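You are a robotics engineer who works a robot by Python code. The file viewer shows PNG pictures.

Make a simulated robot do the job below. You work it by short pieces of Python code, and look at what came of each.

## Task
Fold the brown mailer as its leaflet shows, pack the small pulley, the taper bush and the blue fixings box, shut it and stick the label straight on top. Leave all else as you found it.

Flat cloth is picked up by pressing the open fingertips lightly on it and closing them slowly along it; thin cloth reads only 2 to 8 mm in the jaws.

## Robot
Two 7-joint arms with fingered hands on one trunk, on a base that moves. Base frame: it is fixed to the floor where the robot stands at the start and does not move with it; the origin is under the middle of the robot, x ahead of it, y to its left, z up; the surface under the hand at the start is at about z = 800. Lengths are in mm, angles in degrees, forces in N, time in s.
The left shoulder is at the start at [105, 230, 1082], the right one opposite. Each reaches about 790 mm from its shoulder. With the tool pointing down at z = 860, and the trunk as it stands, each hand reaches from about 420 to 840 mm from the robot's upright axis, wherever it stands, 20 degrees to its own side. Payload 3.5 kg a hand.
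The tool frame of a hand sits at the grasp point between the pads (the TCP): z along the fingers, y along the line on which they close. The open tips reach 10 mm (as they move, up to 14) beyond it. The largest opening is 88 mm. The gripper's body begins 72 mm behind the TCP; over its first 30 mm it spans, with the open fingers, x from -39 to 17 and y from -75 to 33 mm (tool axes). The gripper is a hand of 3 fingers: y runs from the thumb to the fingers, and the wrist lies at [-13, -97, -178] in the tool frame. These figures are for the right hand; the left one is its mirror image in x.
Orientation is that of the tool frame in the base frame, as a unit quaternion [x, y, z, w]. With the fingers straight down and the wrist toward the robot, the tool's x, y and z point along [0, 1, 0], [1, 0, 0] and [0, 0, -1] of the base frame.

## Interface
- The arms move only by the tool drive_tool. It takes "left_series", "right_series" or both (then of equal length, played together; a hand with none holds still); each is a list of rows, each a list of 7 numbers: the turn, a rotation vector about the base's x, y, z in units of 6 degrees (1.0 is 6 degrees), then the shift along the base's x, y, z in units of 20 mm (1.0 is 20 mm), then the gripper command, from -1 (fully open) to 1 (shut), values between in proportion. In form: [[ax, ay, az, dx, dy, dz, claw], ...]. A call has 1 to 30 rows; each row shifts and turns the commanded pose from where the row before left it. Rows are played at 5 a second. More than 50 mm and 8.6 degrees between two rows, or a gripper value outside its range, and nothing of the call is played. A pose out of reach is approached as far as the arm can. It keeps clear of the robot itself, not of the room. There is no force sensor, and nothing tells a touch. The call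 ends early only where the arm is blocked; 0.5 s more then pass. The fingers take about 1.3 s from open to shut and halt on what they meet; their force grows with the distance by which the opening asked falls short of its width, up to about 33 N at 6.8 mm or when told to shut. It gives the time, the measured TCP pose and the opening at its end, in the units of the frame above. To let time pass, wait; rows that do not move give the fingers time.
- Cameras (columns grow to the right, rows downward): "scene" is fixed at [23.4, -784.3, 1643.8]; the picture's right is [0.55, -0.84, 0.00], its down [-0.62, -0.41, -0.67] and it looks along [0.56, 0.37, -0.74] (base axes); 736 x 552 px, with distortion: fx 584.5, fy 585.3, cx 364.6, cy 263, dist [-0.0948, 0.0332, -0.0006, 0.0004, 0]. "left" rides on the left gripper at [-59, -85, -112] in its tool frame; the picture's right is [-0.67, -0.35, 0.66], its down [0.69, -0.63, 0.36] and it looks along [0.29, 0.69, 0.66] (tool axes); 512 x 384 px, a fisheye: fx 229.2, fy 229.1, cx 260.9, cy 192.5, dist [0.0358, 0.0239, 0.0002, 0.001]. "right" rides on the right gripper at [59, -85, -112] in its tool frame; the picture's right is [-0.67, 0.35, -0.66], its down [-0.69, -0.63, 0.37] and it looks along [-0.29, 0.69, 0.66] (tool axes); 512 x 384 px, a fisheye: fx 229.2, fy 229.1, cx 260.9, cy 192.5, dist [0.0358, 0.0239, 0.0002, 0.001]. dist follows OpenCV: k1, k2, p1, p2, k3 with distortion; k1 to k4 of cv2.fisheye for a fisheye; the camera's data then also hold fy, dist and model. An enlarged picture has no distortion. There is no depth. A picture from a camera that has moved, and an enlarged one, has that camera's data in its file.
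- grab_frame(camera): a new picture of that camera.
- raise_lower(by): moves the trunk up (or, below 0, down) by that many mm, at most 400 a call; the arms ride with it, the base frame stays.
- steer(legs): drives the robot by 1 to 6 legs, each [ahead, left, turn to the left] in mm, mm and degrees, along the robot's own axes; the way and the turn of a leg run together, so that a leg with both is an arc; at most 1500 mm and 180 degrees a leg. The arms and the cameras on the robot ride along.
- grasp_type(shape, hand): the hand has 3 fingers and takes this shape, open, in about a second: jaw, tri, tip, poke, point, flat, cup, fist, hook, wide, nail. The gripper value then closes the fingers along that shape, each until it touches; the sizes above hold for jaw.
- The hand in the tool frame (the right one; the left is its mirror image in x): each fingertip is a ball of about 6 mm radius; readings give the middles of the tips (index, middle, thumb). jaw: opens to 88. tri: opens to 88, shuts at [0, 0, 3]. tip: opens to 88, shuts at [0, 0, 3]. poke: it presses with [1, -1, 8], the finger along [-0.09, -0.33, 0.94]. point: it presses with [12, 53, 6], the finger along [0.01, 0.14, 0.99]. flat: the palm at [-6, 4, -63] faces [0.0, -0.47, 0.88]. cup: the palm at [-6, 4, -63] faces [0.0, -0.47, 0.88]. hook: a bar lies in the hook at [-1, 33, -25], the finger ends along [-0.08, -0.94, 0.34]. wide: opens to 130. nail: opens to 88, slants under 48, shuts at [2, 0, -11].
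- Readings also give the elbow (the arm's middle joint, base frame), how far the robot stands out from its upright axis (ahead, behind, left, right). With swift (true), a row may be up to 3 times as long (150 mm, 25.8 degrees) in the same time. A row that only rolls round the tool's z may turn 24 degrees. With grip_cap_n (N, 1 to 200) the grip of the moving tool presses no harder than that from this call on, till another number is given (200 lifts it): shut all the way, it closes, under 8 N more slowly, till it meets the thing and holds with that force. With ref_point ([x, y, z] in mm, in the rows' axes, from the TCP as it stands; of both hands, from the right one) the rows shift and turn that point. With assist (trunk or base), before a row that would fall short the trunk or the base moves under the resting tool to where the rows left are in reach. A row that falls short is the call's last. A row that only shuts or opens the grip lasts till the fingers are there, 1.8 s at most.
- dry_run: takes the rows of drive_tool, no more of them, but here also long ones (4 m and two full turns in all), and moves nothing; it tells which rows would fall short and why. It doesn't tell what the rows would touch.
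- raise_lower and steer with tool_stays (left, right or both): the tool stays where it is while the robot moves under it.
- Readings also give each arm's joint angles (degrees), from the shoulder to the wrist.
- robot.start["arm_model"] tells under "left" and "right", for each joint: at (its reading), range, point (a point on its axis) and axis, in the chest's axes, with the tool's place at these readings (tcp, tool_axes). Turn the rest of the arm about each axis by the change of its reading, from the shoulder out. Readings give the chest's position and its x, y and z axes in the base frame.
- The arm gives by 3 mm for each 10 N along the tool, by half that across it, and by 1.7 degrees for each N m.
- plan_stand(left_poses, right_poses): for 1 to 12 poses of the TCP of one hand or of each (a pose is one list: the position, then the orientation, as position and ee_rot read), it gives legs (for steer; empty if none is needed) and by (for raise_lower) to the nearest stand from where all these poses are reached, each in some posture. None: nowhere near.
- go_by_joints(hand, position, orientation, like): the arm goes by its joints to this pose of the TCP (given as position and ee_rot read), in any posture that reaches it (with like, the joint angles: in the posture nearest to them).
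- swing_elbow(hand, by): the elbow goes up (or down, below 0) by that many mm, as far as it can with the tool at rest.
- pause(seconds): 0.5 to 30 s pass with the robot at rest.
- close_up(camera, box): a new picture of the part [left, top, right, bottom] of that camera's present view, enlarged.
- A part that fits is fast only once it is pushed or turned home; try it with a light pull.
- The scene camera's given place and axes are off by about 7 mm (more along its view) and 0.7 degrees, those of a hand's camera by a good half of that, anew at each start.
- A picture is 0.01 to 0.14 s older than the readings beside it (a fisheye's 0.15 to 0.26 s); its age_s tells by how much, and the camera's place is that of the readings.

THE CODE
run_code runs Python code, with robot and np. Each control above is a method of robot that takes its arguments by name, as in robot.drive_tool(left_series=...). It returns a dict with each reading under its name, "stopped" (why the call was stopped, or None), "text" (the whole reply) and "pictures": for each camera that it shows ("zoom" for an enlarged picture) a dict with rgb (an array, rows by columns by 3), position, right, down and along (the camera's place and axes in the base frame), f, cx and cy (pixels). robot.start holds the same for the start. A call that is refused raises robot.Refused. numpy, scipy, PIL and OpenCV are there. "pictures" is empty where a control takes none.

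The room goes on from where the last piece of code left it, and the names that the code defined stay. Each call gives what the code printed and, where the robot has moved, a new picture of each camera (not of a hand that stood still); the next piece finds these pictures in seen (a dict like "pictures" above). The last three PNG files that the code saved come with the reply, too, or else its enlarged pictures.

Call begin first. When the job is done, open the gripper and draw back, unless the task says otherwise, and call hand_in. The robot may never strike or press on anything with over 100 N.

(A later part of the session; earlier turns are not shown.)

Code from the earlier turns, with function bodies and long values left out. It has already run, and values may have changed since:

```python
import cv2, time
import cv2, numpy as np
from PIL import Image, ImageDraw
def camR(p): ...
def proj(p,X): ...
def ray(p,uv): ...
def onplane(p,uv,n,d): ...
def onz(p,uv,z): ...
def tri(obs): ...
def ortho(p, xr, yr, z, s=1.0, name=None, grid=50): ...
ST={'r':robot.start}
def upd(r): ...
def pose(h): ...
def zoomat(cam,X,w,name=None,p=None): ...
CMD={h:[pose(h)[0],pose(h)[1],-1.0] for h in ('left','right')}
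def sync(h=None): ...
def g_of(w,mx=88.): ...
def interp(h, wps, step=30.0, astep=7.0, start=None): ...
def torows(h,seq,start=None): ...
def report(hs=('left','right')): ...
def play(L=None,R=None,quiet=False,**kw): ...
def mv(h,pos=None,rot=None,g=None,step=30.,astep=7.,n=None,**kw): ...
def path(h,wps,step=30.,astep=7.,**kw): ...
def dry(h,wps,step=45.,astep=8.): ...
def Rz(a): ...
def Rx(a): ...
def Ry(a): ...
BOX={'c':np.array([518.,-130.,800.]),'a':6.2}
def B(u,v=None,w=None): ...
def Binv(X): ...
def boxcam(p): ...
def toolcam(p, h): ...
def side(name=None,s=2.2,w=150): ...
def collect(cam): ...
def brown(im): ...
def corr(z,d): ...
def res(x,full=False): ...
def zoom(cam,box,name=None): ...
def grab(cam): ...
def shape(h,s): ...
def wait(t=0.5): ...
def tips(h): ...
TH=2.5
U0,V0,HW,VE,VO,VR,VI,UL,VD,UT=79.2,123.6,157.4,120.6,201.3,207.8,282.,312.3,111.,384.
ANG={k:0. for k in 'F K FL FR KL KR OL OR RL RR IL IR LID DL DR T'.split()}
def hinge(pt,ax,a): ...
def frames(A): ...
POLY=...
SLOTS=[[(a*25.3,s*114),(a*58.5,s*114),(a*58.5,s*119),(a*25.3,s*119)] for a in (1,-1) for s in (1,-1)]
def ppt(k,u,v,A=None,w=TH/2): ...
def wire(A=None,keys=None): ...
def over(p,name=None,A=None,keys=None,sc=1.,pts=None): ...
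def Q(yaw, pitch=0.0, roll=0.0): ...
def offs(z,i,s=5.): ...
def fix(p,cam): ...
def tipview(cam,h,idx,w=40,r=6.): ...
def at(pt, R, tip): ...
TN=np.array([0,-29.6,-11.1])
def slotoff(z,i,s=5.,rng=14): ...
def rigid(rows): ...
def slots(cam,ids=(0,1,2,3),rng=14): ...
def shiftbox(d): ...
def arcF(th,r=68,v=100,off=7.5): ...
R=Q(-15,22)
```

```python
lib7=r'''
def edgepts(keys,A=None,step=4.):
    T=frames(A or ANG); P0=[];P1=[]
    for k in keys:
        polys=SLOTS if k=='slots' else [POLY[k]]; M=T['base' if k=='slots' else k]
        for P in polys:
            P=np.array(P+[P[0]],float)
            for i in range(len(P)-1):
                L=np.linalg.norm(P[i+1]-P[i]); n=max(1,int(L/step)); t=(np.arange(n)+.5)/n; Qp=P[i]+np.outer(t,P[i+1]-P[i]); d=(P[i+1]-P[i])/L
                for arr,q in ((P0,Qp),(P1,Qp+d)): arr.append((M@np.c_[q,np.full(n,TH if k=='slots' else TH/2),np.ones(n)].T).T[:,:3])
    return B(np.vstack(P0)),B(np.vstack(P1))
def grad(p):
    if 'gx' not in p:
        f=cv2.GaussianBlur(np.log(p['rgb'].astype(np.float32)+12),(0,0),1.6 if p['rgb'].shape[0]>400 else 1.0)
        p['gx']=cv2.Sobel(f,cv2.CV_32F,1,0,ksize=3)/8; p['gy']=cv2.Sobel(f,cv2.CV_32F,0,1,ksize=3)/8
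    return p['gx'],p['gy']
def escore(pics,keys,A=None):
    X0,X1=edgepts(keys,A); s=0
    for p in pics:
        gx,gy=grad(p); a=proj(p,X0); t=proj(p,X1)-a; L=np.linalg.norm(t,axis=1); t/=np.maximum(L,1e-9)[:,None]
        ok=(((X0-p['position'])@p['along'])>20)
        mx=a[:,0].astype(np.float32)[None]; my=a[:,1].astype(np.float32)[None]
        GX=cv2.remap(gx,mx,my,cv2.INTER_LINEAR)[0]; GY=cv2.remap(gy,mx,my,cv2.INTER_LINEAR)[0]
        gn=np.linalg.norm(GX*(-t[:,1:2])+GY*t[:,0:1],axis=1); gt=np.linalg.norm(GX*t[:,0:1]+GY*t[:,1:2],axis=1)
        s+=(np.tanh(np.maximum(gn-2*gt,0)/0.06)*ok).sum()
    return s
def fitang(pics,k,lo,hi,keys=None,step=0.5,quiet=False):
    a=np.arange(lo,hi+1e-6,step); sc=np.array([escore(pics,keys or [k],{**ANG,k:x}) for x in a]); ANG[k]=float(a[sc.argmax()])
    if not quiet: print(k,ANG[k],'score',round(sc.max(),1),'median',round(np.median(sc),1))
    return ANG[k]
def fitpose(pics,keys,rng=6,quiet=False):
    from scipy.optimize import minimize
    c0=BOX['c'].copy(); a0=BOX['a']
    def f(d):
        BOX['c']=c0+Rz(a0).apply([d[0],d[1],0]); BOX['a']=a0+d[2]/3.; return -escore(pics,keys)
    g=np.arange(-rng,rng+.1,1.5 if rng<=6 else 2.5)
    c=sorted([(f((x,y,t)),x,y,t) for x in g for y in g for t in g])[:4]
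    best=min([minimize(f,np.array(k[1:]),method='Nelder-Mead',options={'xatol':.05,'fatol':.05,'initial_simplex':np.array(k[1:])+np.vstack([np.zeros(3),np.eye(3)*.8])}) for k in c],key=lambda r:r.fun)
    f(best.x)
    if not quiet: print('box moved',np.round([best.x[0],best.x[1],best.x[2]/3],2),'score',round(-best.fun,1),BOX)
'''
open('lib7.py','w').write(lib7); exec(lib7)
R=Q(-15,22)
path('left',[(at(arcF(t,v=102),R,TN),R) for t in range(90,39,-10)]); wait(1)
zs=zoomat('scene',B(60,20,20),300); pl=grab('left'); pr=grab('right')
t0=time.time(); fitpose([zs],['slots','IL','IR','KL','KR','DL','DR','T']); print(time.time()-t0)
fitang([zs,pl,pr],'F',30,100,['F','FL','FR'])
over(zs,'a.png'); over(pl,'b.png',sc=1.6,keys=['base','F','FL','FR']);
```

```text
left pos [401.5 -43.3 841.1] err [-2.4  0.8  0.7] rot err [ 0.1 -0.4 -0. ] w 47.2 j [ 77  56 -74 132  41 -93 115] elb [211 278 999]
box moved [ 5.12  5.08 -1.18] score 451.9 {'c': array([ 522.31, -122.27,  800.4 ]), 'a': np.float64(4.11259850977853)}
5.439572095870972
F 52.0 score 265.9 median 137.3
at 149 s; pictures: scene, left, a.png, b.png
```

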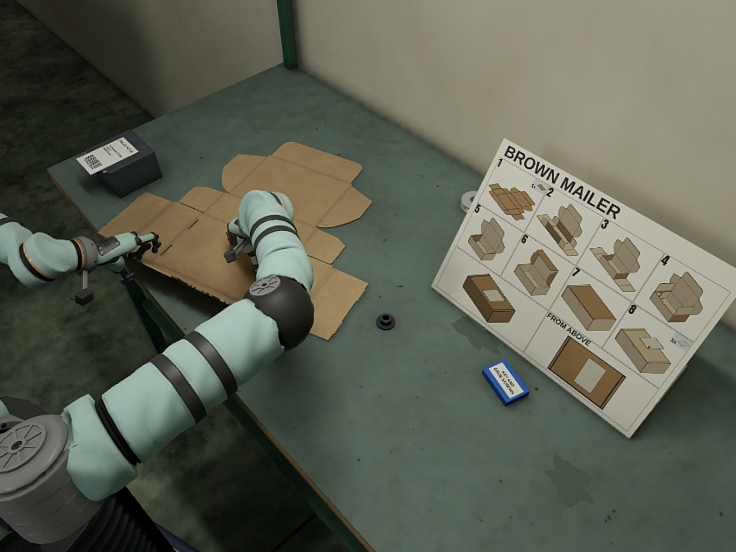

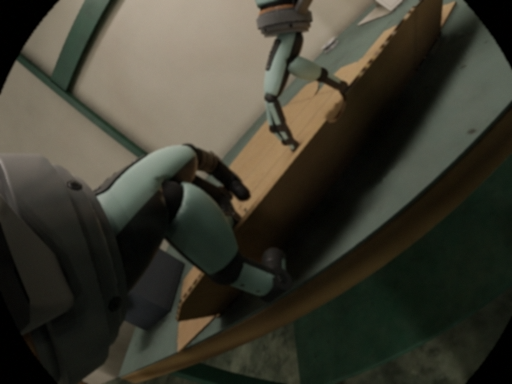

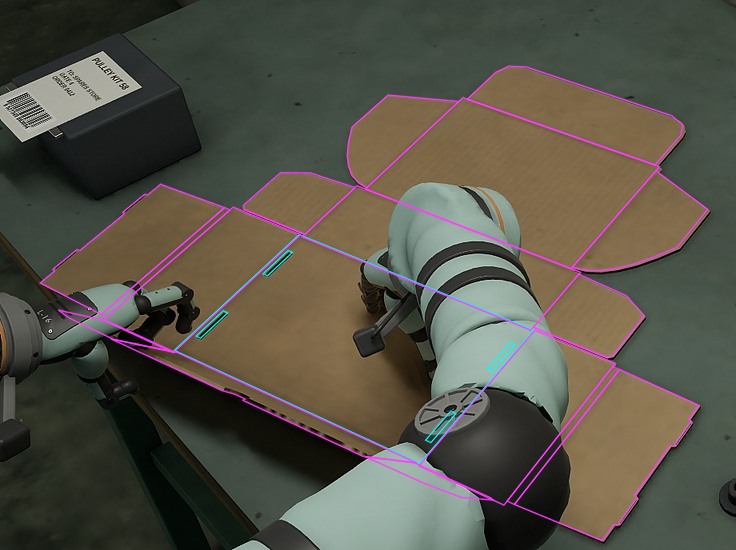

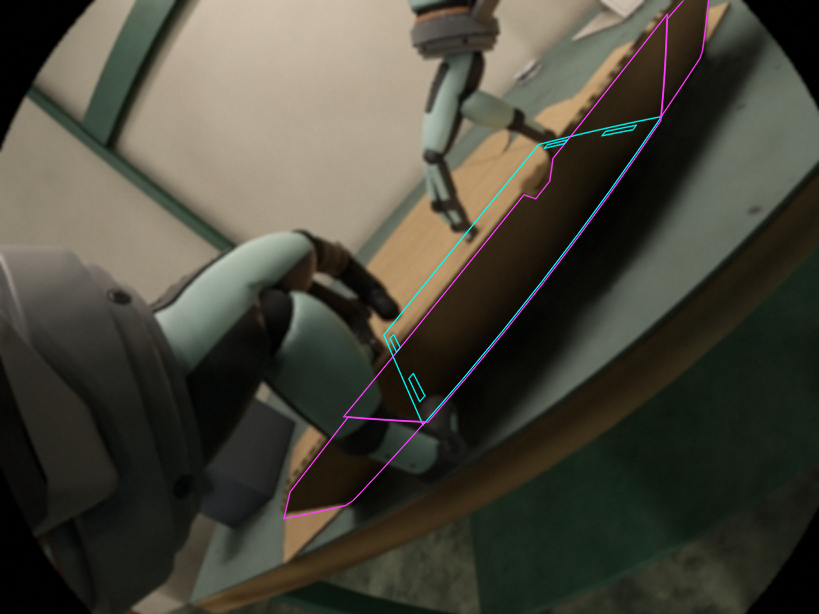

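```python
P,R,g=CMD['left']
mv('left',P+[0,0,10],quiet=True); wait(0.5); pl=grab('left'); pr=grab('right'); fitang([pl,pr],'F',30,100,['F','FL','FR'])
mv('left',P+[-4,0,20],quiet=True); wait(0.5); pl=grab('left'); fitang([pl,pr if 0 else grab('right')],'F',30,100,['F','FL','FR'])
z=zoomat('left',B(-125,100,65),120,'a.png'); zoomat('scene',B(-125,100,65),70,'b.png');
```

```text
F 57.0 score 216.9 median 124.5
F 57.0 score 223.5 median 122.7
at 156 s; pictures: scene, left, a.png, b.png
```

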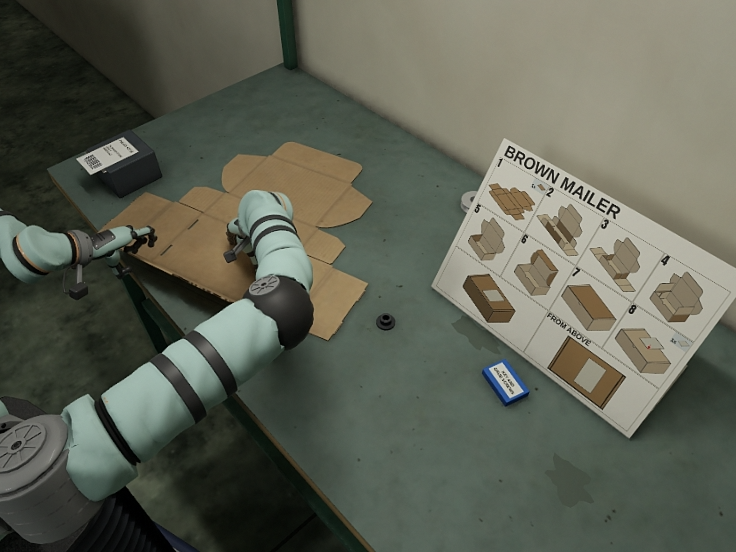

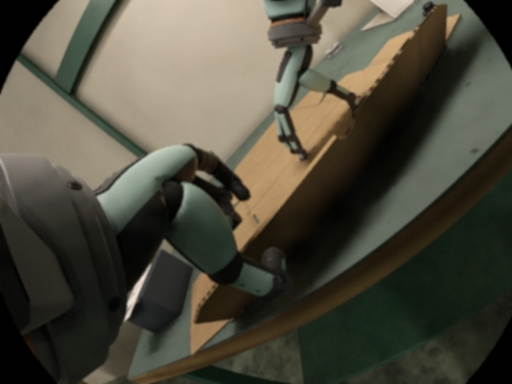

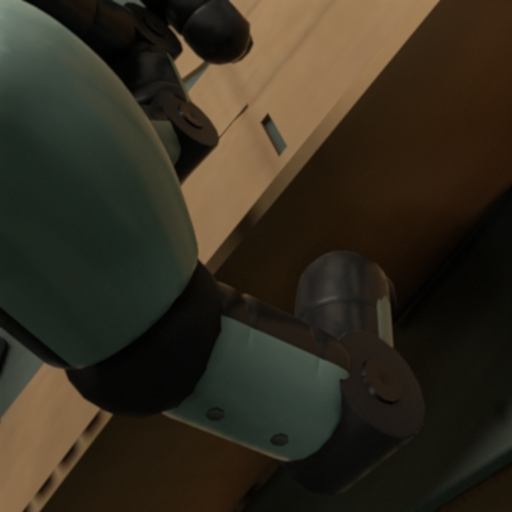

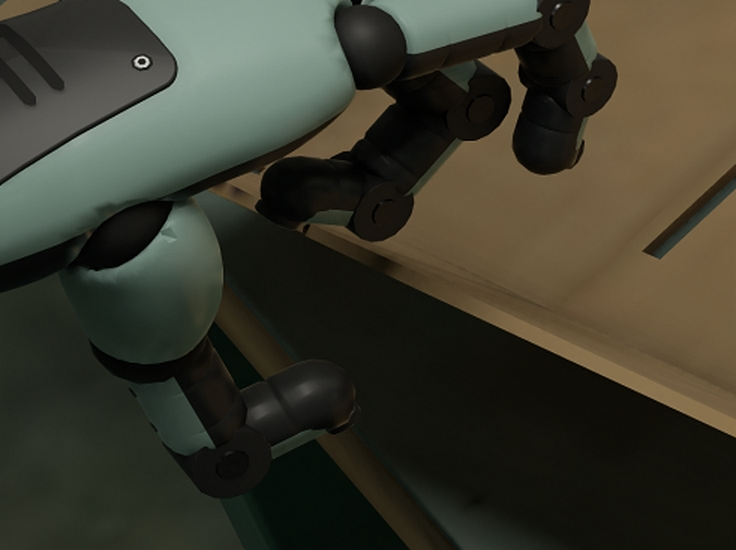

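```python
P,R,g=CMD['left']
path('left',[(P+[-25,0,10],R),(P+[-25,0,90],R)],quiet=True)
TI=np.array([0.4,29.7,-11.5])
R=Q(0,-12)
print(dry('left',[(at([0,200,130],R,TI),R),(at([88,235,60],R,TI),R),(at([88,235,6],R,TI),R)]))
path('left',[(at([0,200,130],R,TI),R),(at([90,235,60],R,TI),R)]); wait(0.5)
zs=zoomat('scene',B(80,330,40),120,'a.png'); pl=grab('left')
fitpose([zoomat('scene',B(60,20,20),300)],['slots','IL','IR','KL','KR','DL','DR','T'],rng=3)
fitang([pl,grab('right')],'F',30,100,['F','FL','FR'])
over(pl,'b.png',sc=1.6);
```

```text
every row is in reach
left fingertips at the last pose, as now bent (base frame): [[592.0, 118.0, 807.0], [565.0, 123.0, 842.0], [533.0, 114.0, 820.0]]
left pos [563.7 116.1 854.7] err [-0.2  0.2 -0.6] rot err [ 0.  -0.1  0.2] w 47.2 j [ 88  52 -62  69  94 -85  62] elb [ 240  248 1045]
box moved [-0.23 -0.28  0.04] score 463.5 {'c': array([ 522.1 , -122.56,  800.4 ]), 'a': np.float64(4.14991642565465)}
F 91.0 score 92.2 median 66.3
at 167 s; pictures: scene, left, a.png, b.png
```

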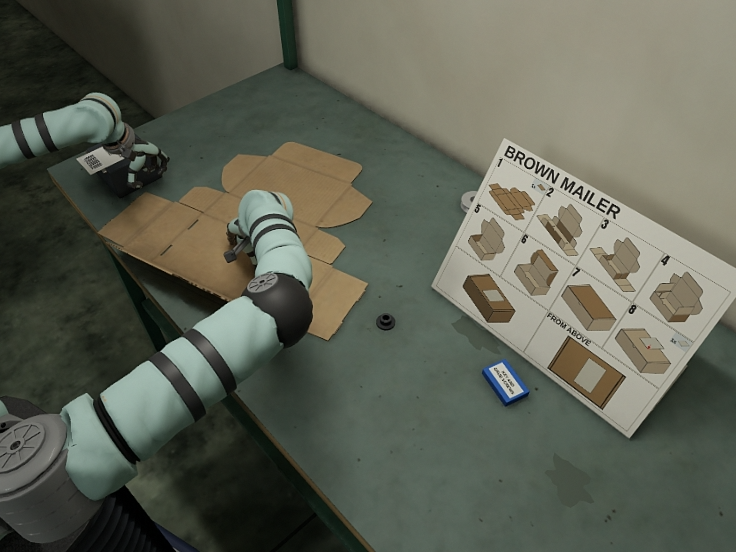

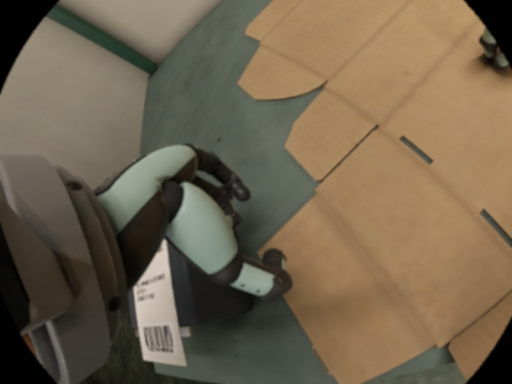

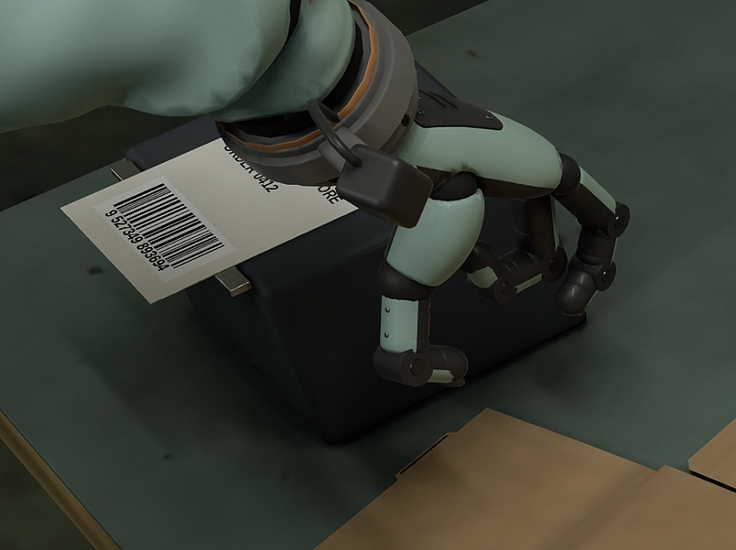

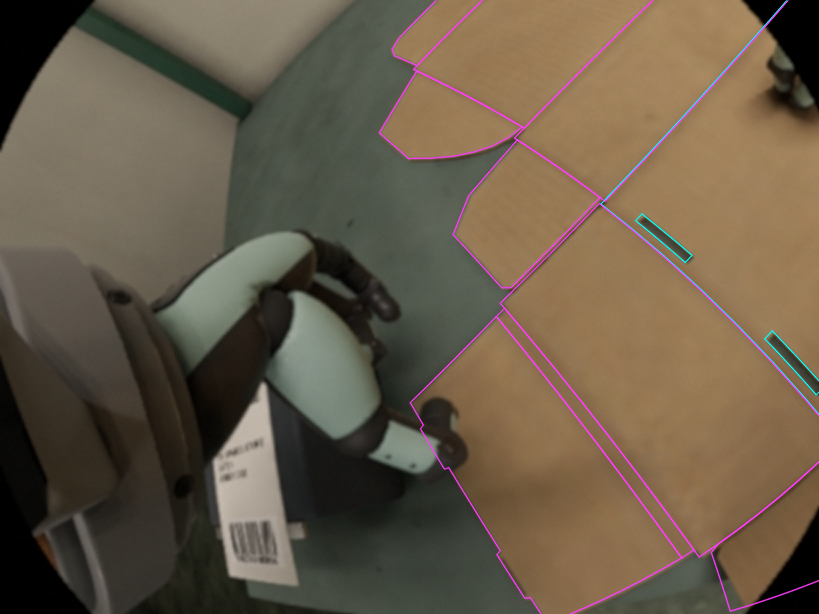

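```python
ANG['F']=57
R=Q(0,-12)
mv('left',at([90,230,18],R,TI),step=15,quiet=True)
for w in (11,9,7.5,6,5):
    mv('left',at([90,230,w],R,TI),quiet=True); print(w,np.round(Binv(tips('left'))[0],1),np.round(Binv(pose('left')[0]-CMD['left'][0]+BOX['c']),1),ST['r']['left_fingertips'][0])
ims=[]
def shot(X,cam='left',w=50,gain=1.6,size=400):
    z=zoomat(cam,X,w); im=np.clip(z['rgb'].astype(float)*gain,0,255).astype(np.uint8)
    return cv2.resize(im,(size,size)) if im.shape[0]==im.shape[1] else cv2.resize(im,(size*4//3,size))[:,size//6:size//6+size]
for u in (83,79,75):
    mv('left',at([u,230,5],R,TI),quiet=True,step=3); print(u,np.round(Binv(tips('left'))[0],1),ST['r']['left_fingertips'][0]); wait(0.5)
    ims.append(np.vstack([shot(B(76,230,3)),shot(B(76,230,3),'scene',40)]))
Image.fromarray(np.hstack(ims)).save('a.png')
```

```text
11 [ 87.8 228.5  12.1] [-2.2 -1.6  1.1] [0.4, 29.7, -11.5]
9 [ 88.  228.6  10.9] [-2.  -1.5  1.9] [0.4, 29.7, -11.5]
7.5 [ 90.  228.9   9.8] [ 0.  -1.2  2.3] [0.4, 29.7, -11.5]
6 [ 88.5 228.3   8.4] [-1.5 -1.8  2.4] [0.4, 29.7, -11.5]
5 [ 89.6 229.    6. ] [-0.4 -1.   1. ] [0.4, 29.7, -11.5]
83 [ 82.5 229.7   5.4] [-0.2, 29.3, -11.3]
79 [ 79.1 227.3   5.2] [-1.3, 30.8, -11.0]
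75 [ 76.3 229.7   6.1] [0.2, 31.4, -10.6]
at 180 s; pictures: scene, left, a.png
```

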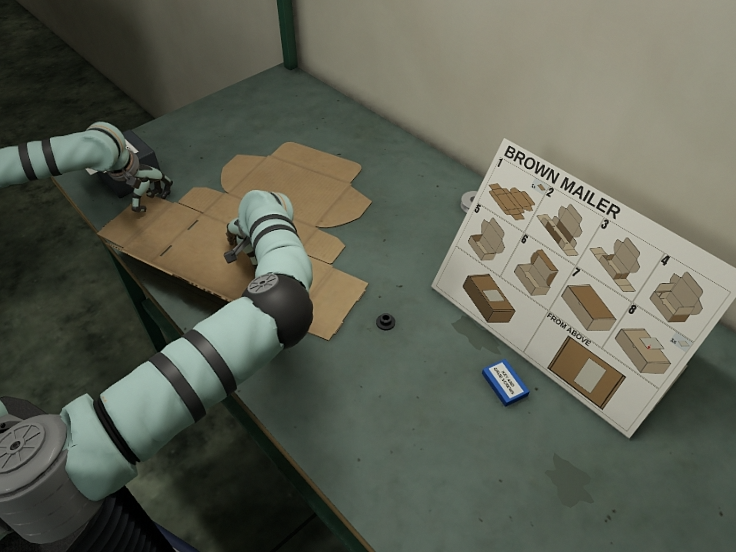

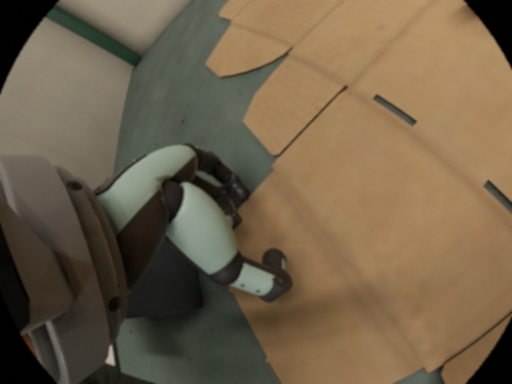

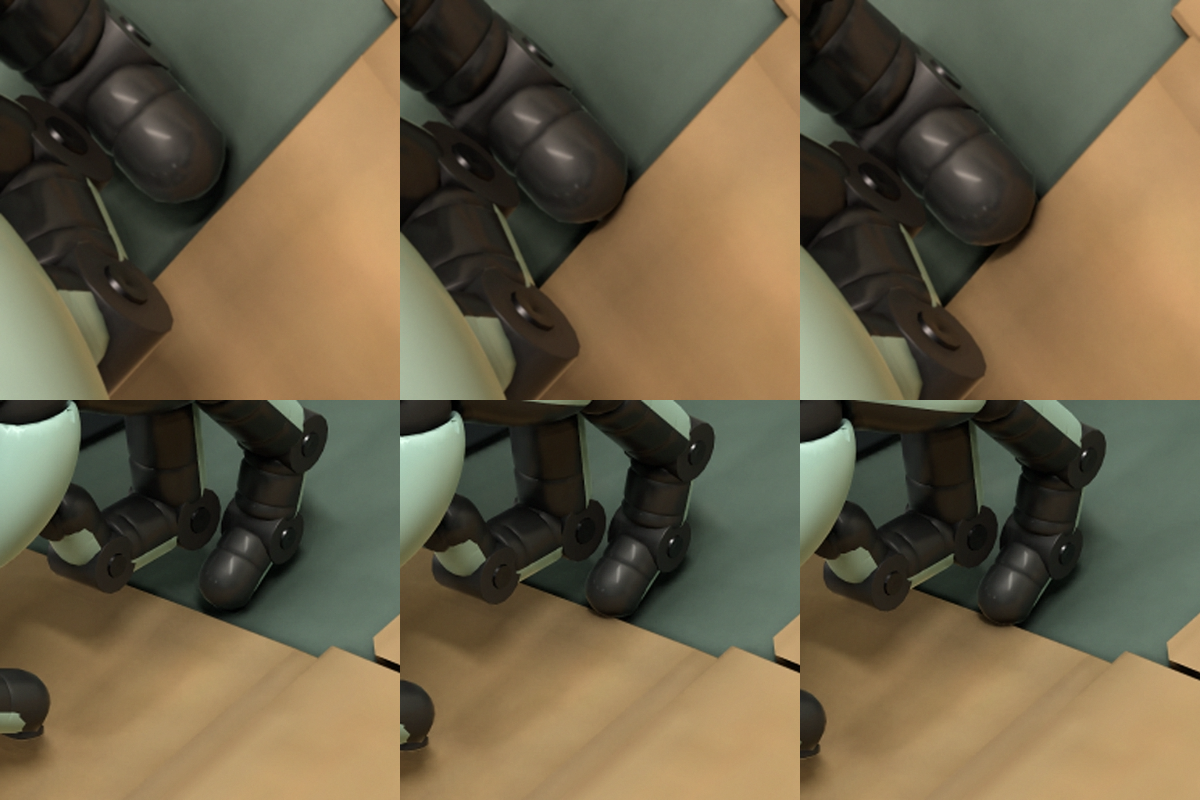

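```python
ims=[]
for u,v,w in ((73,230,4.5),(73,230,10),(73,229,18)):
    mv('left',at([u,v,w],R,TI),quiet=True,step=2); print(u,np.round(Binv(tips('left'))[0],1),ST['r']['left_fingertips'][0]); wait(0.5)
    ims.append(np.vstack([shot(B(76,230,w)),shot(B(76,240,w),'scene',50)]))
Image.fromarray(np.hstack(ims)).save('a.png')
```

```text
73 [ 74.4 230.    9.4] [0.1, 30.1, -12.8]
73 [ 72.2 229.4   8.6] [-0.1, 29.6, -9.7]
73 [ 72.2 228.   18.6] [-0.7, 28.7, -11.1]
at 191 s; pictures: scene, left, a.png
```

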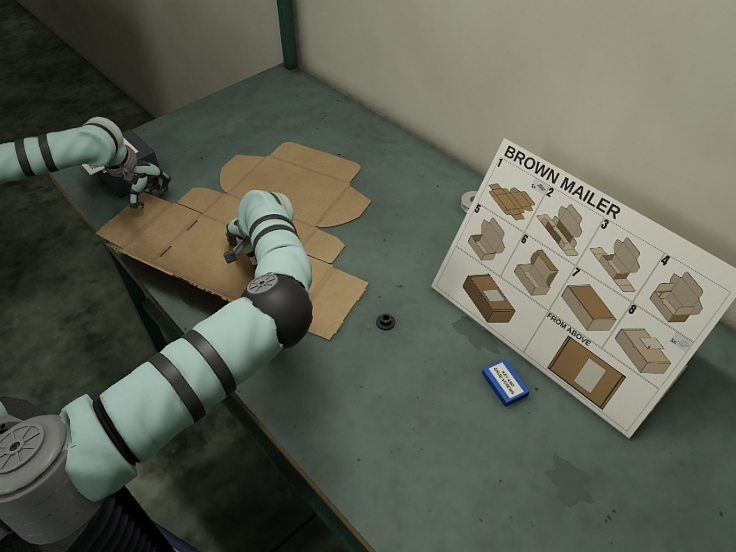

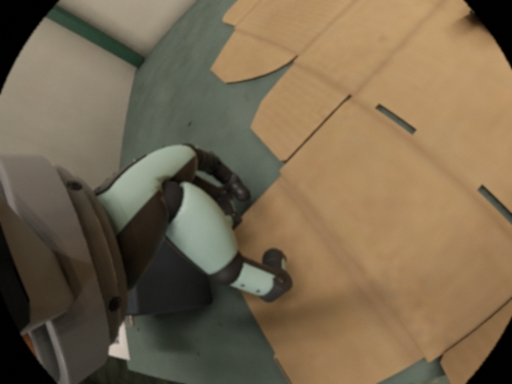

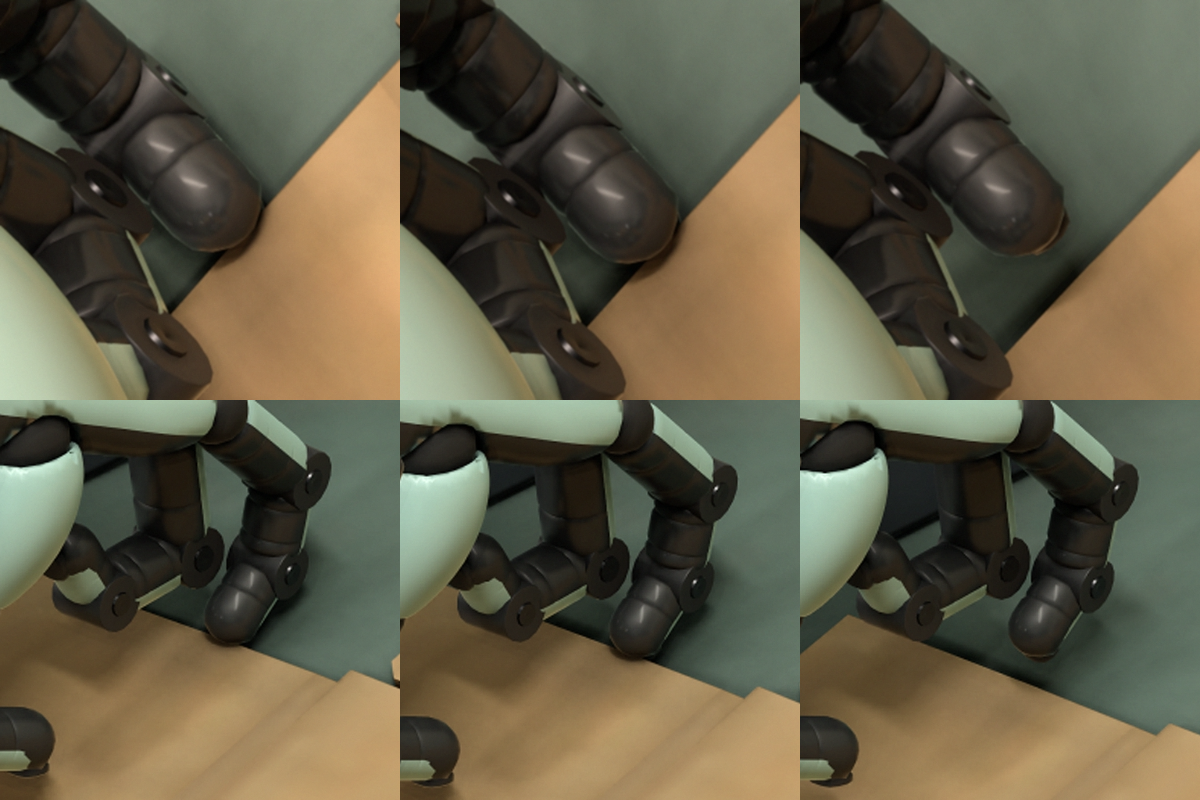

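```python
FK=['slots','IL','IR','KL','KR','DL','DR','T']
R=Q(0,-26)
path('left',[(at([90,230,22],R,TI),R)],quiet=True); wait(0.5)
fitpose([zoomat('scene',B(60,20,20),300)],FK,rng=3)
for w in (9,6,4,2.5):
    mv('left',at([88,230,w],R,TI),quiet=True,step=6); print(w,np.round(Binv(tips('left'))[0],1),np.round(Binv(pose('left')[0]-CMD['left'][0]+BOX['c']),1),ST['r']['left_fingertips'][0])
ims=[]
for u in (84,79,76):
    mv('left',at([u,230,2.5],R,TI),quiet=True,step=2); print(u,np.round(Binv(tips('left'))[0],1),ST['r']['left_fingertips'][0]); wait(0.5)
    ims.append(np.vstack([shot(B(76,230,3),'right',30,2.5),shot(B(76,230,3),'scene',30)]))
Image.fromarray(np.hstack(ims)).save('a.png')
```

```text
box moved [-1.4  -0.02  0.65] score 453.0 {'c': array([ 520.7 , -122.69,  800.4 ]), 'a': np.float64(4.800220505978889)}
9 [ 86.1 228.6   9.2] [-0.9 -0.4  0. ] [-0.7, 28.7, -11.1]
6 [ 86.4 228.6   8.2] [-0.6 -0.4  2.1] [-0.7, 28.7, -11.1]
4 [ 86.8 227.6   6.3] [-0.1 -1.4  2.1] [-0.7, 28.7, -11.1]
2.5 [ 86.2 229.4   5.7] [0.3 0.1 2.8] [-0.4, 27.8, -10.7]
84 [ 87.2 229.2   4.2] [0.5, 32.0, -10.3]
79 [ 79.1 228.5   6.2] [0.0, 29.8, -10.7]
76 [ 79.2 230.1   5.4] [0.8, 31.4, -10.2]
at 207 s; pictures: scene, left, a.png
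```

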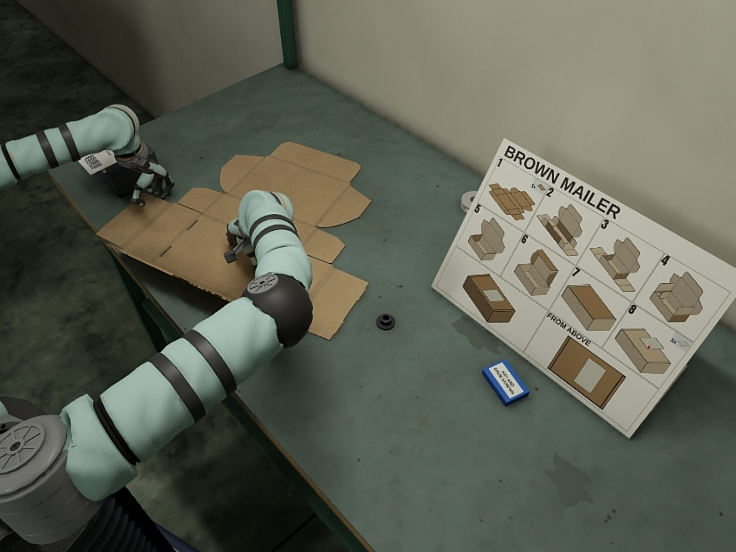

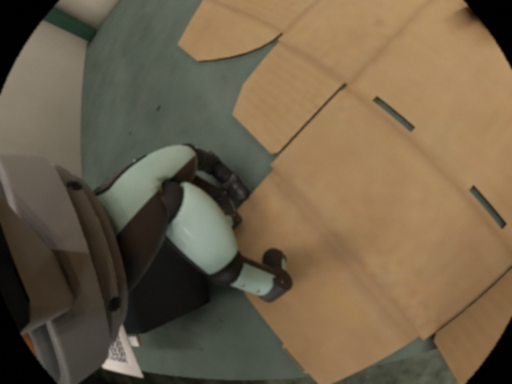

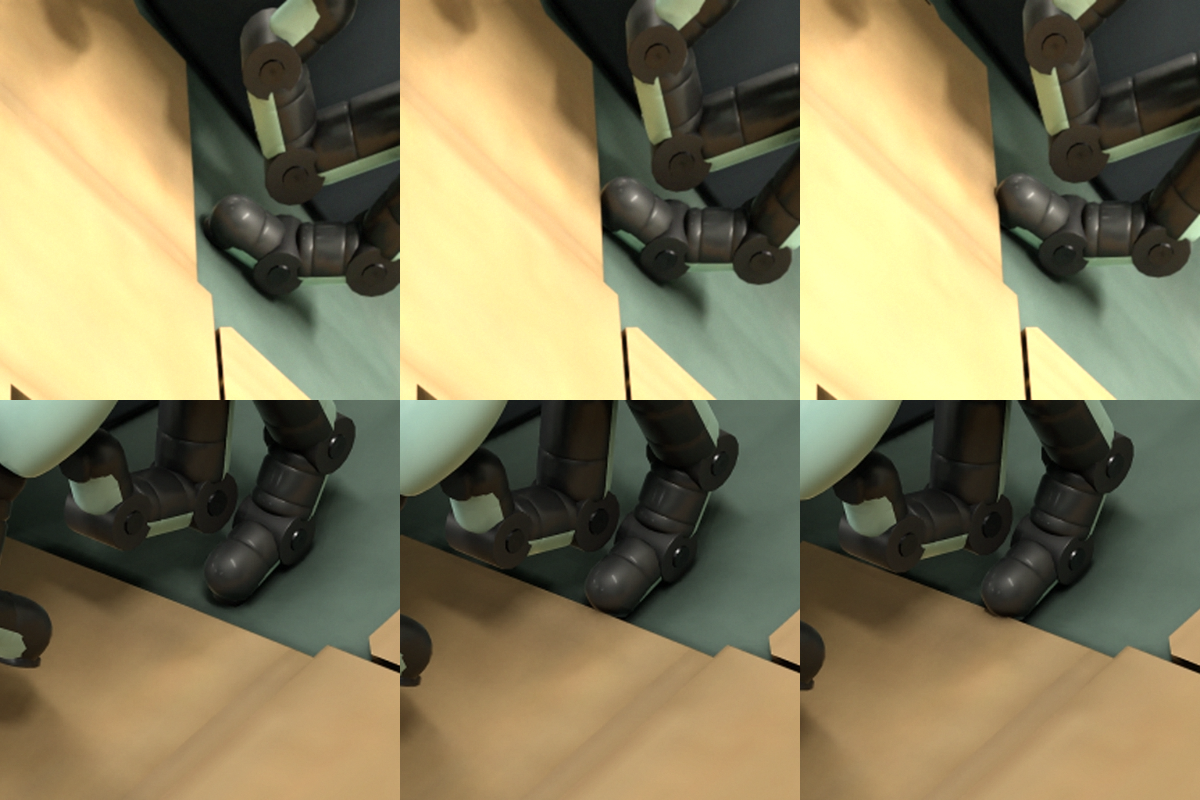

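```python
ims=[]
for u,v,w in ((73,230,2.5),(73,230,9),(73,229,17)):
    mv('left',at([u,v,w],R,TI),quiet=True,step=2); print(u,np.round(Binv(tips('left'))[0],1),ST['r']['left_fingertips'][0]); wait(0.5)
    ims.append(np.vstack([shot(B(76,230,3),'right',30,2.),shot(B(76,230,3),'scene',30)]))
Image.fromarray(np.hstack(ims)).save('a.png')
```

```text
73 [ 75.3 228.8   6.3] [-0.4, 30.1, -11.4]
73 [ 72.8 229.1   7.1] [-0.6, 30.2, -10.0]
73 [ 72.  230.9  18.5] [0.2, 29.2, -11.1]
at 218 s; pictures: scene, left, a.png
```

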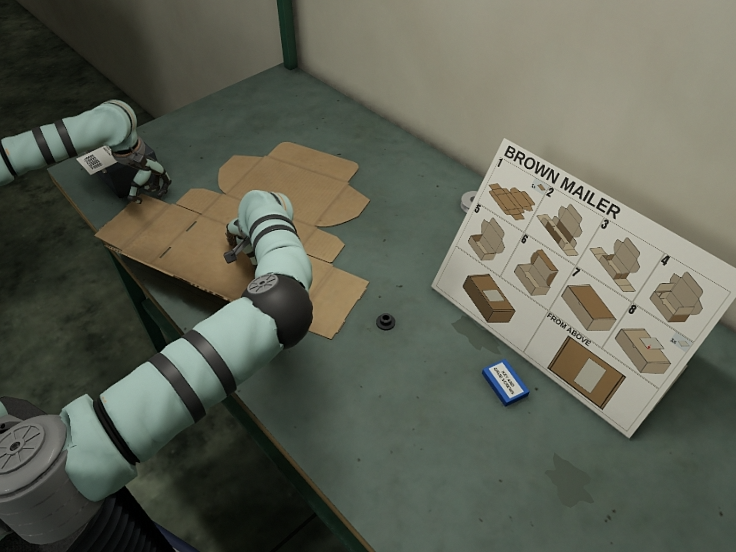

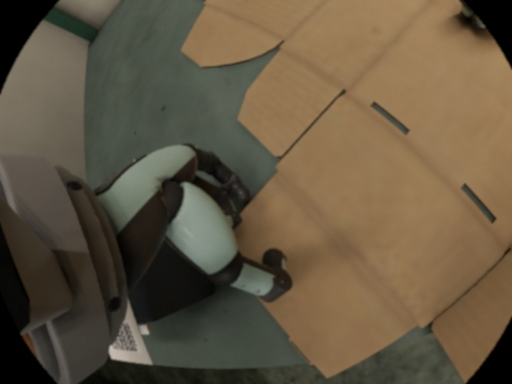

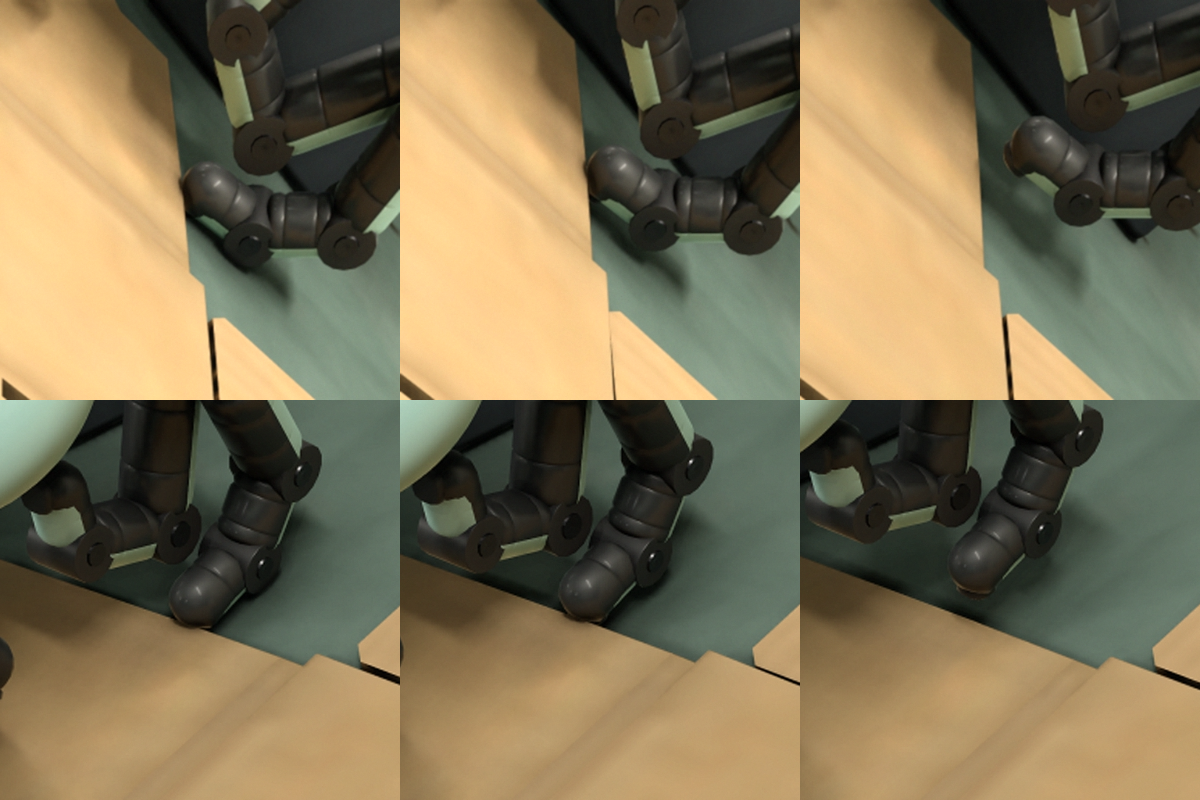

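```python
path('left',[(at([85,229,70],R,TI),R),(B(-60,180,170),Q(-10)),(B(-230,80,130),Q(-10))],quiet=True)
shape('left','flat'); wait(0.5); print(ST['r']['left_fingertips'])
zs=zoomat('scene',B(60,20,20),300); fitpose([zs],FK,rng=6); fitang([zs,grab('left')],'F',30,100,['F','FL','FR'])
TF={'left':np.array([8.5,89.5,-16.1]),'right':np.array([-8.5,89.5,-16.1])}
R=Q(-10,5)
print(dry('left',[(at(arcF(45,62,30,25),R,TF['left']),R)]+[(at(arcF(t,62,30),R,TF['left']),R) for t in (60,90,125)]))
over(zs,'a.png'); print(Binv(tips('right')))
```

```text
[[-10.1, 81.1, -20.1], [9.2, 89.0, -16.2], [-33.6, 47.1, -38.7]]
box moved [-1.36 -0.58  0.93] score 442.4 {'c': array([ 519.39, -123.38,  800.4 ]), 'a': np.float64(5.726302344324106)}
F 56.0 score 311.9 median 153.3
every row is in reach
left fingertips at the last pose, as now bent (base frame): [[456.0, -116.0, 862.0], [465.0, -98.0, 858.0], [418.0, -137.0, 878.0]]
[[ 31.48   4.67   9.71]
 [ 45.41  -0.05   9.04]
 [ -5.08 -82.04   8.82]]
at 228 s; pictures: scene, left, a.png
```

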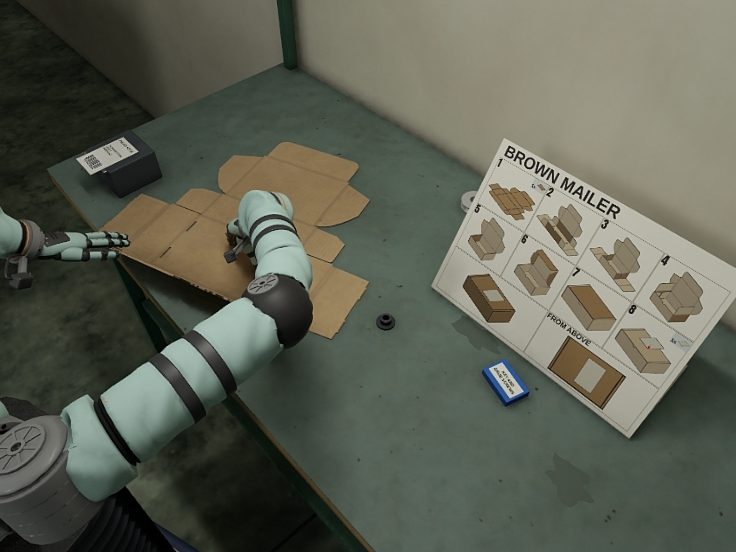

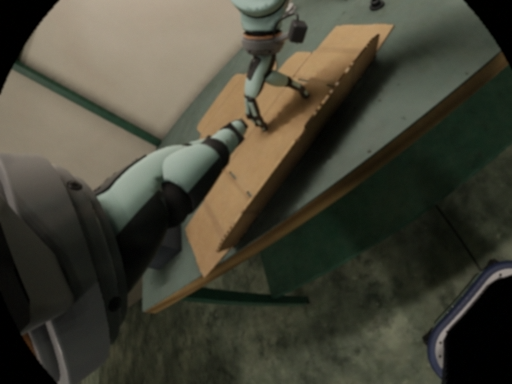

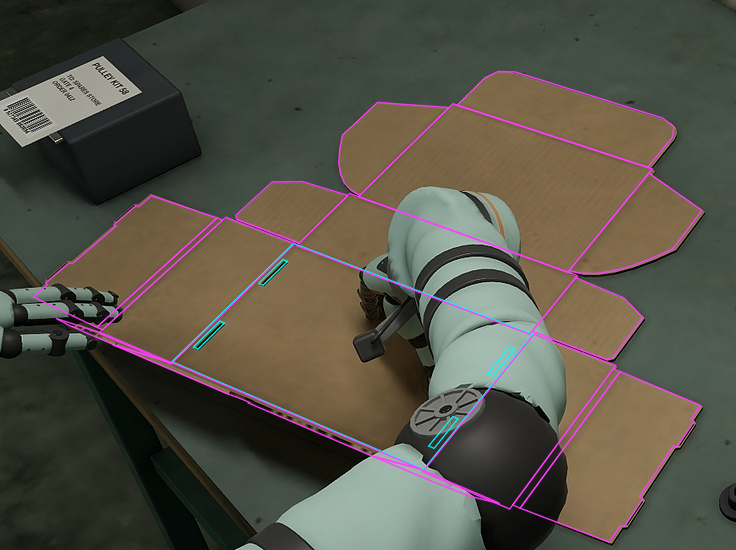

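```python
R=Q(-10,5); T=TF['left']; FW=['F','FL','FR']
path('left',[(at([-175,30,70],R,T),R),(at(arcF(45,62,30,20),R,T),R)],quiet=True)
def foldF(th):
    path('left',[(at(arcF(t,62,30),R,T),R) for t in list(np.arange(ANG['F']-8,th,6))+[th]],quiet=True); wait(0.5)
    zs=zoomat('scene',B(60,20,20),300); fitpose([zs],FK,rng=3); a=fitang([zs,grab('left')],'F',80,150,FW); over(zs,'a.png')
    path('left',[(at(arcF(t,62,30),R,T),R) for t in np.arange(th-8,60,-8)],quiet=True); wait(1.5)
    zs=zoomat('scene',B(60,20,20),300); fitpose([zs],FK,rng=3); b=fitang([zs,grab('left')],'F',60,110,FW); over(zs,'b.png'); print('pushed',a,'rest',b)
foldF(120)
```

```text
box moved [ 1.04  0.09 -0.28] score 446.7 {'c': array([ 520.42, -123.19,  800.4 ]), 'a': np.float64(5.441724026132466)}
F 114.5 score 247.4 median 158.9
box moved [-0.31  0.04 -0.02] score 449.9 {'c': array([ 520.11, -123.18,  800.4 ]), 'a': np.float64(5.419425108446107)}
F 85.0 score 292.8 median 180.0
pushed 114.5 rest 85.0
at 246 s; pictures: scene, left, a.png, b.png
```

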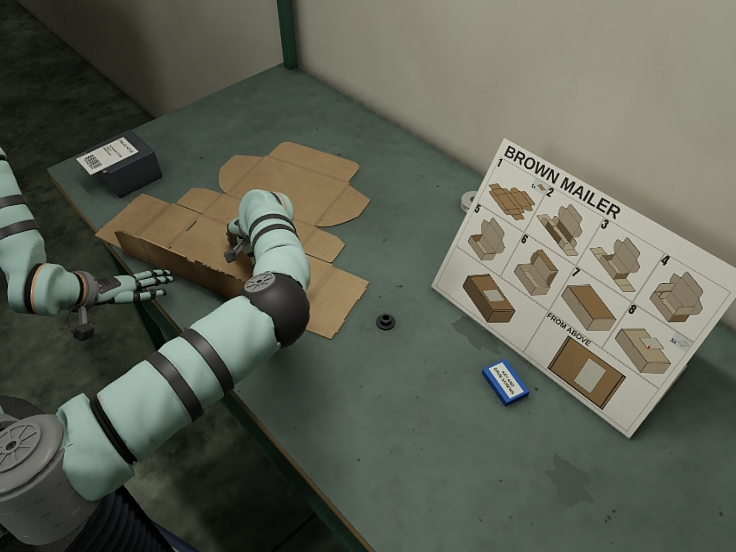

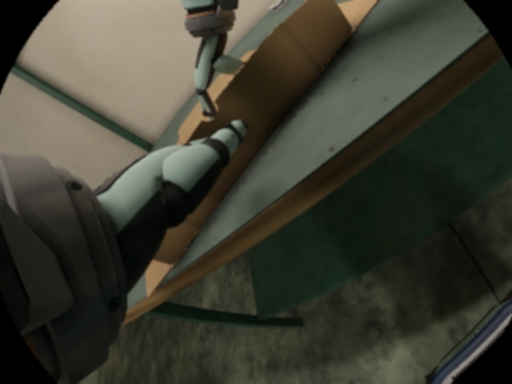

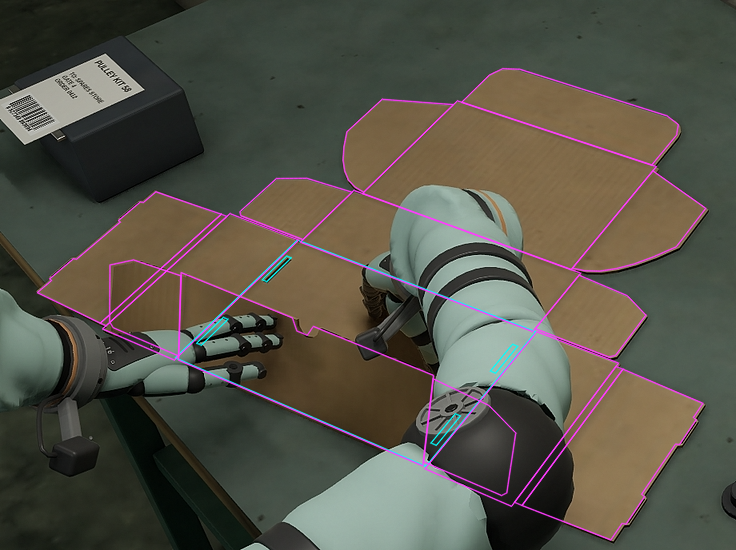

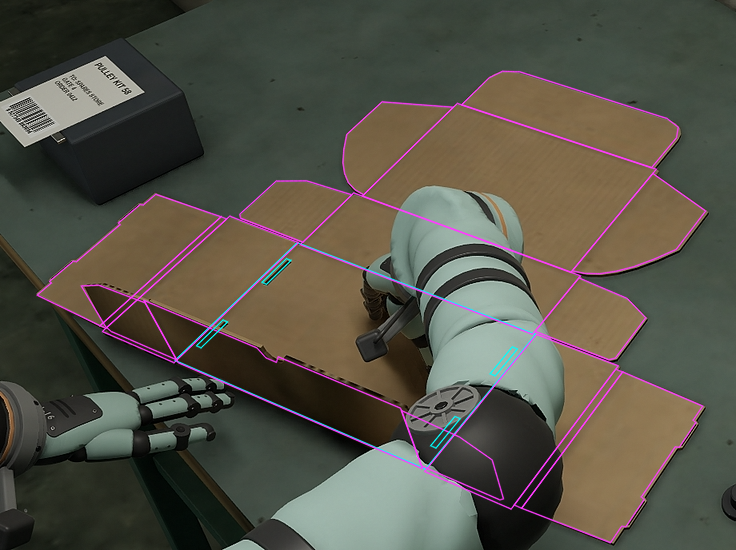

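```python
foldF(126)
```

```text
box moved [ 0.11  0.09 -0.07] score 444.4 {'c': array([ 520.21, -123.07,  800.4 ]), 'a': np.float64(5.3496038251088125)}
F 120.5 score 236.3 median 157.5
box moved [-0.02 -0.09  0.08] score 449.2 {'c': array([ 520.2 , -123.17,  800.4 ]), 'a': np.float64(5.428781464772047)}
F 92.0 score 262.2 median 182.2
pushed 120.5 rest 92.0
at 260 s; pictures: scene, a.png, b.png
```

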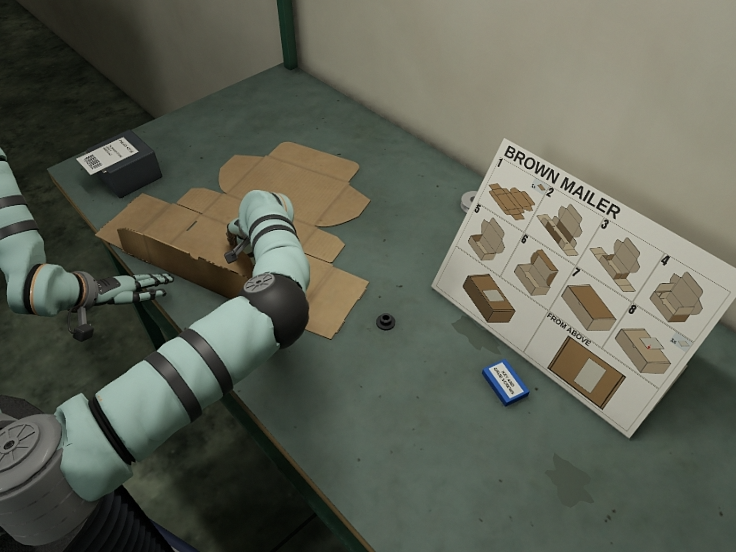

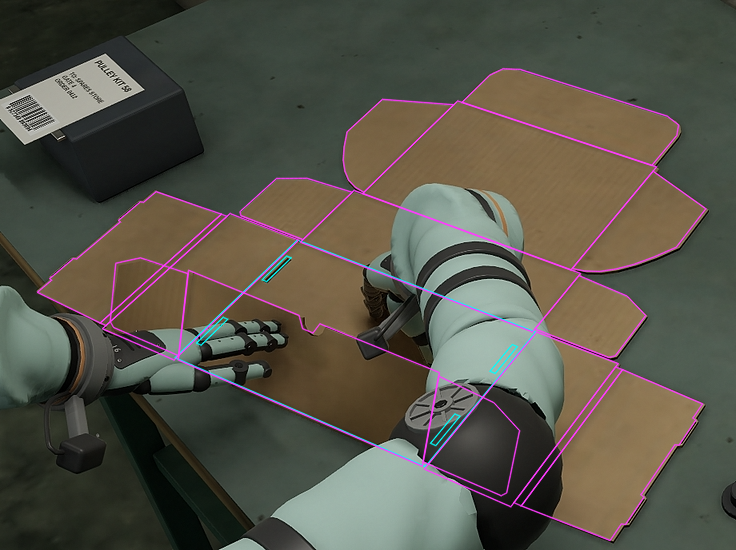

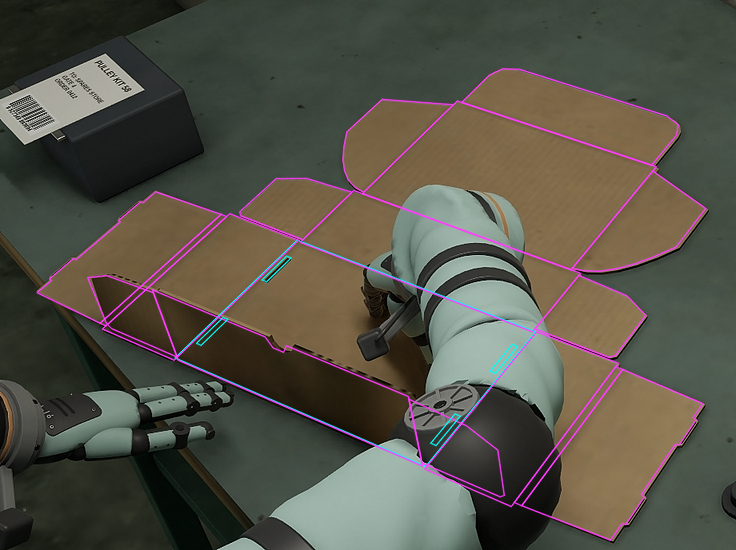

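```python
path('left',[(B(-230,60,150),Q(-10))],quiet=True); shape('left','jaw')
mv('right',B(20,-40,110),step=20,quiet=True)
play(L=interp('left',[(B(-70,230,190),Q(-10))]),R=interp('right',[(B(-60,-300,170),Q(20))])); wait(0.6)
D1=zoomat('scene',B(60,370,50),130,'a.png'); D2=zoomat('left',B(60,370,50),150); Image.fromarray(cv2.resize(D2['rgb'],None,fx=1.5,fy=1.5)).save('b.png')
L2=grab('right')
```

```text
left pos [424.3  96.9 991.1] err [-4.4 -2.3  0.7] rot err [ 0.1 -0.2 -0. ] w 79.6 j [ 133   83 -109  118   99  -64   75] elb [ 120  315 1218]
right pos [ 487.3 -428.3  971.7] err [-1.5 -0.8  1.3] rot err [-0.   0.  -0.4] w 85.5 j [ 125   93 -109  106  113  -52   30] elb [ 158 -631 1185]
at 272 s; pictures: scene, right, left, a.png, b.png
```

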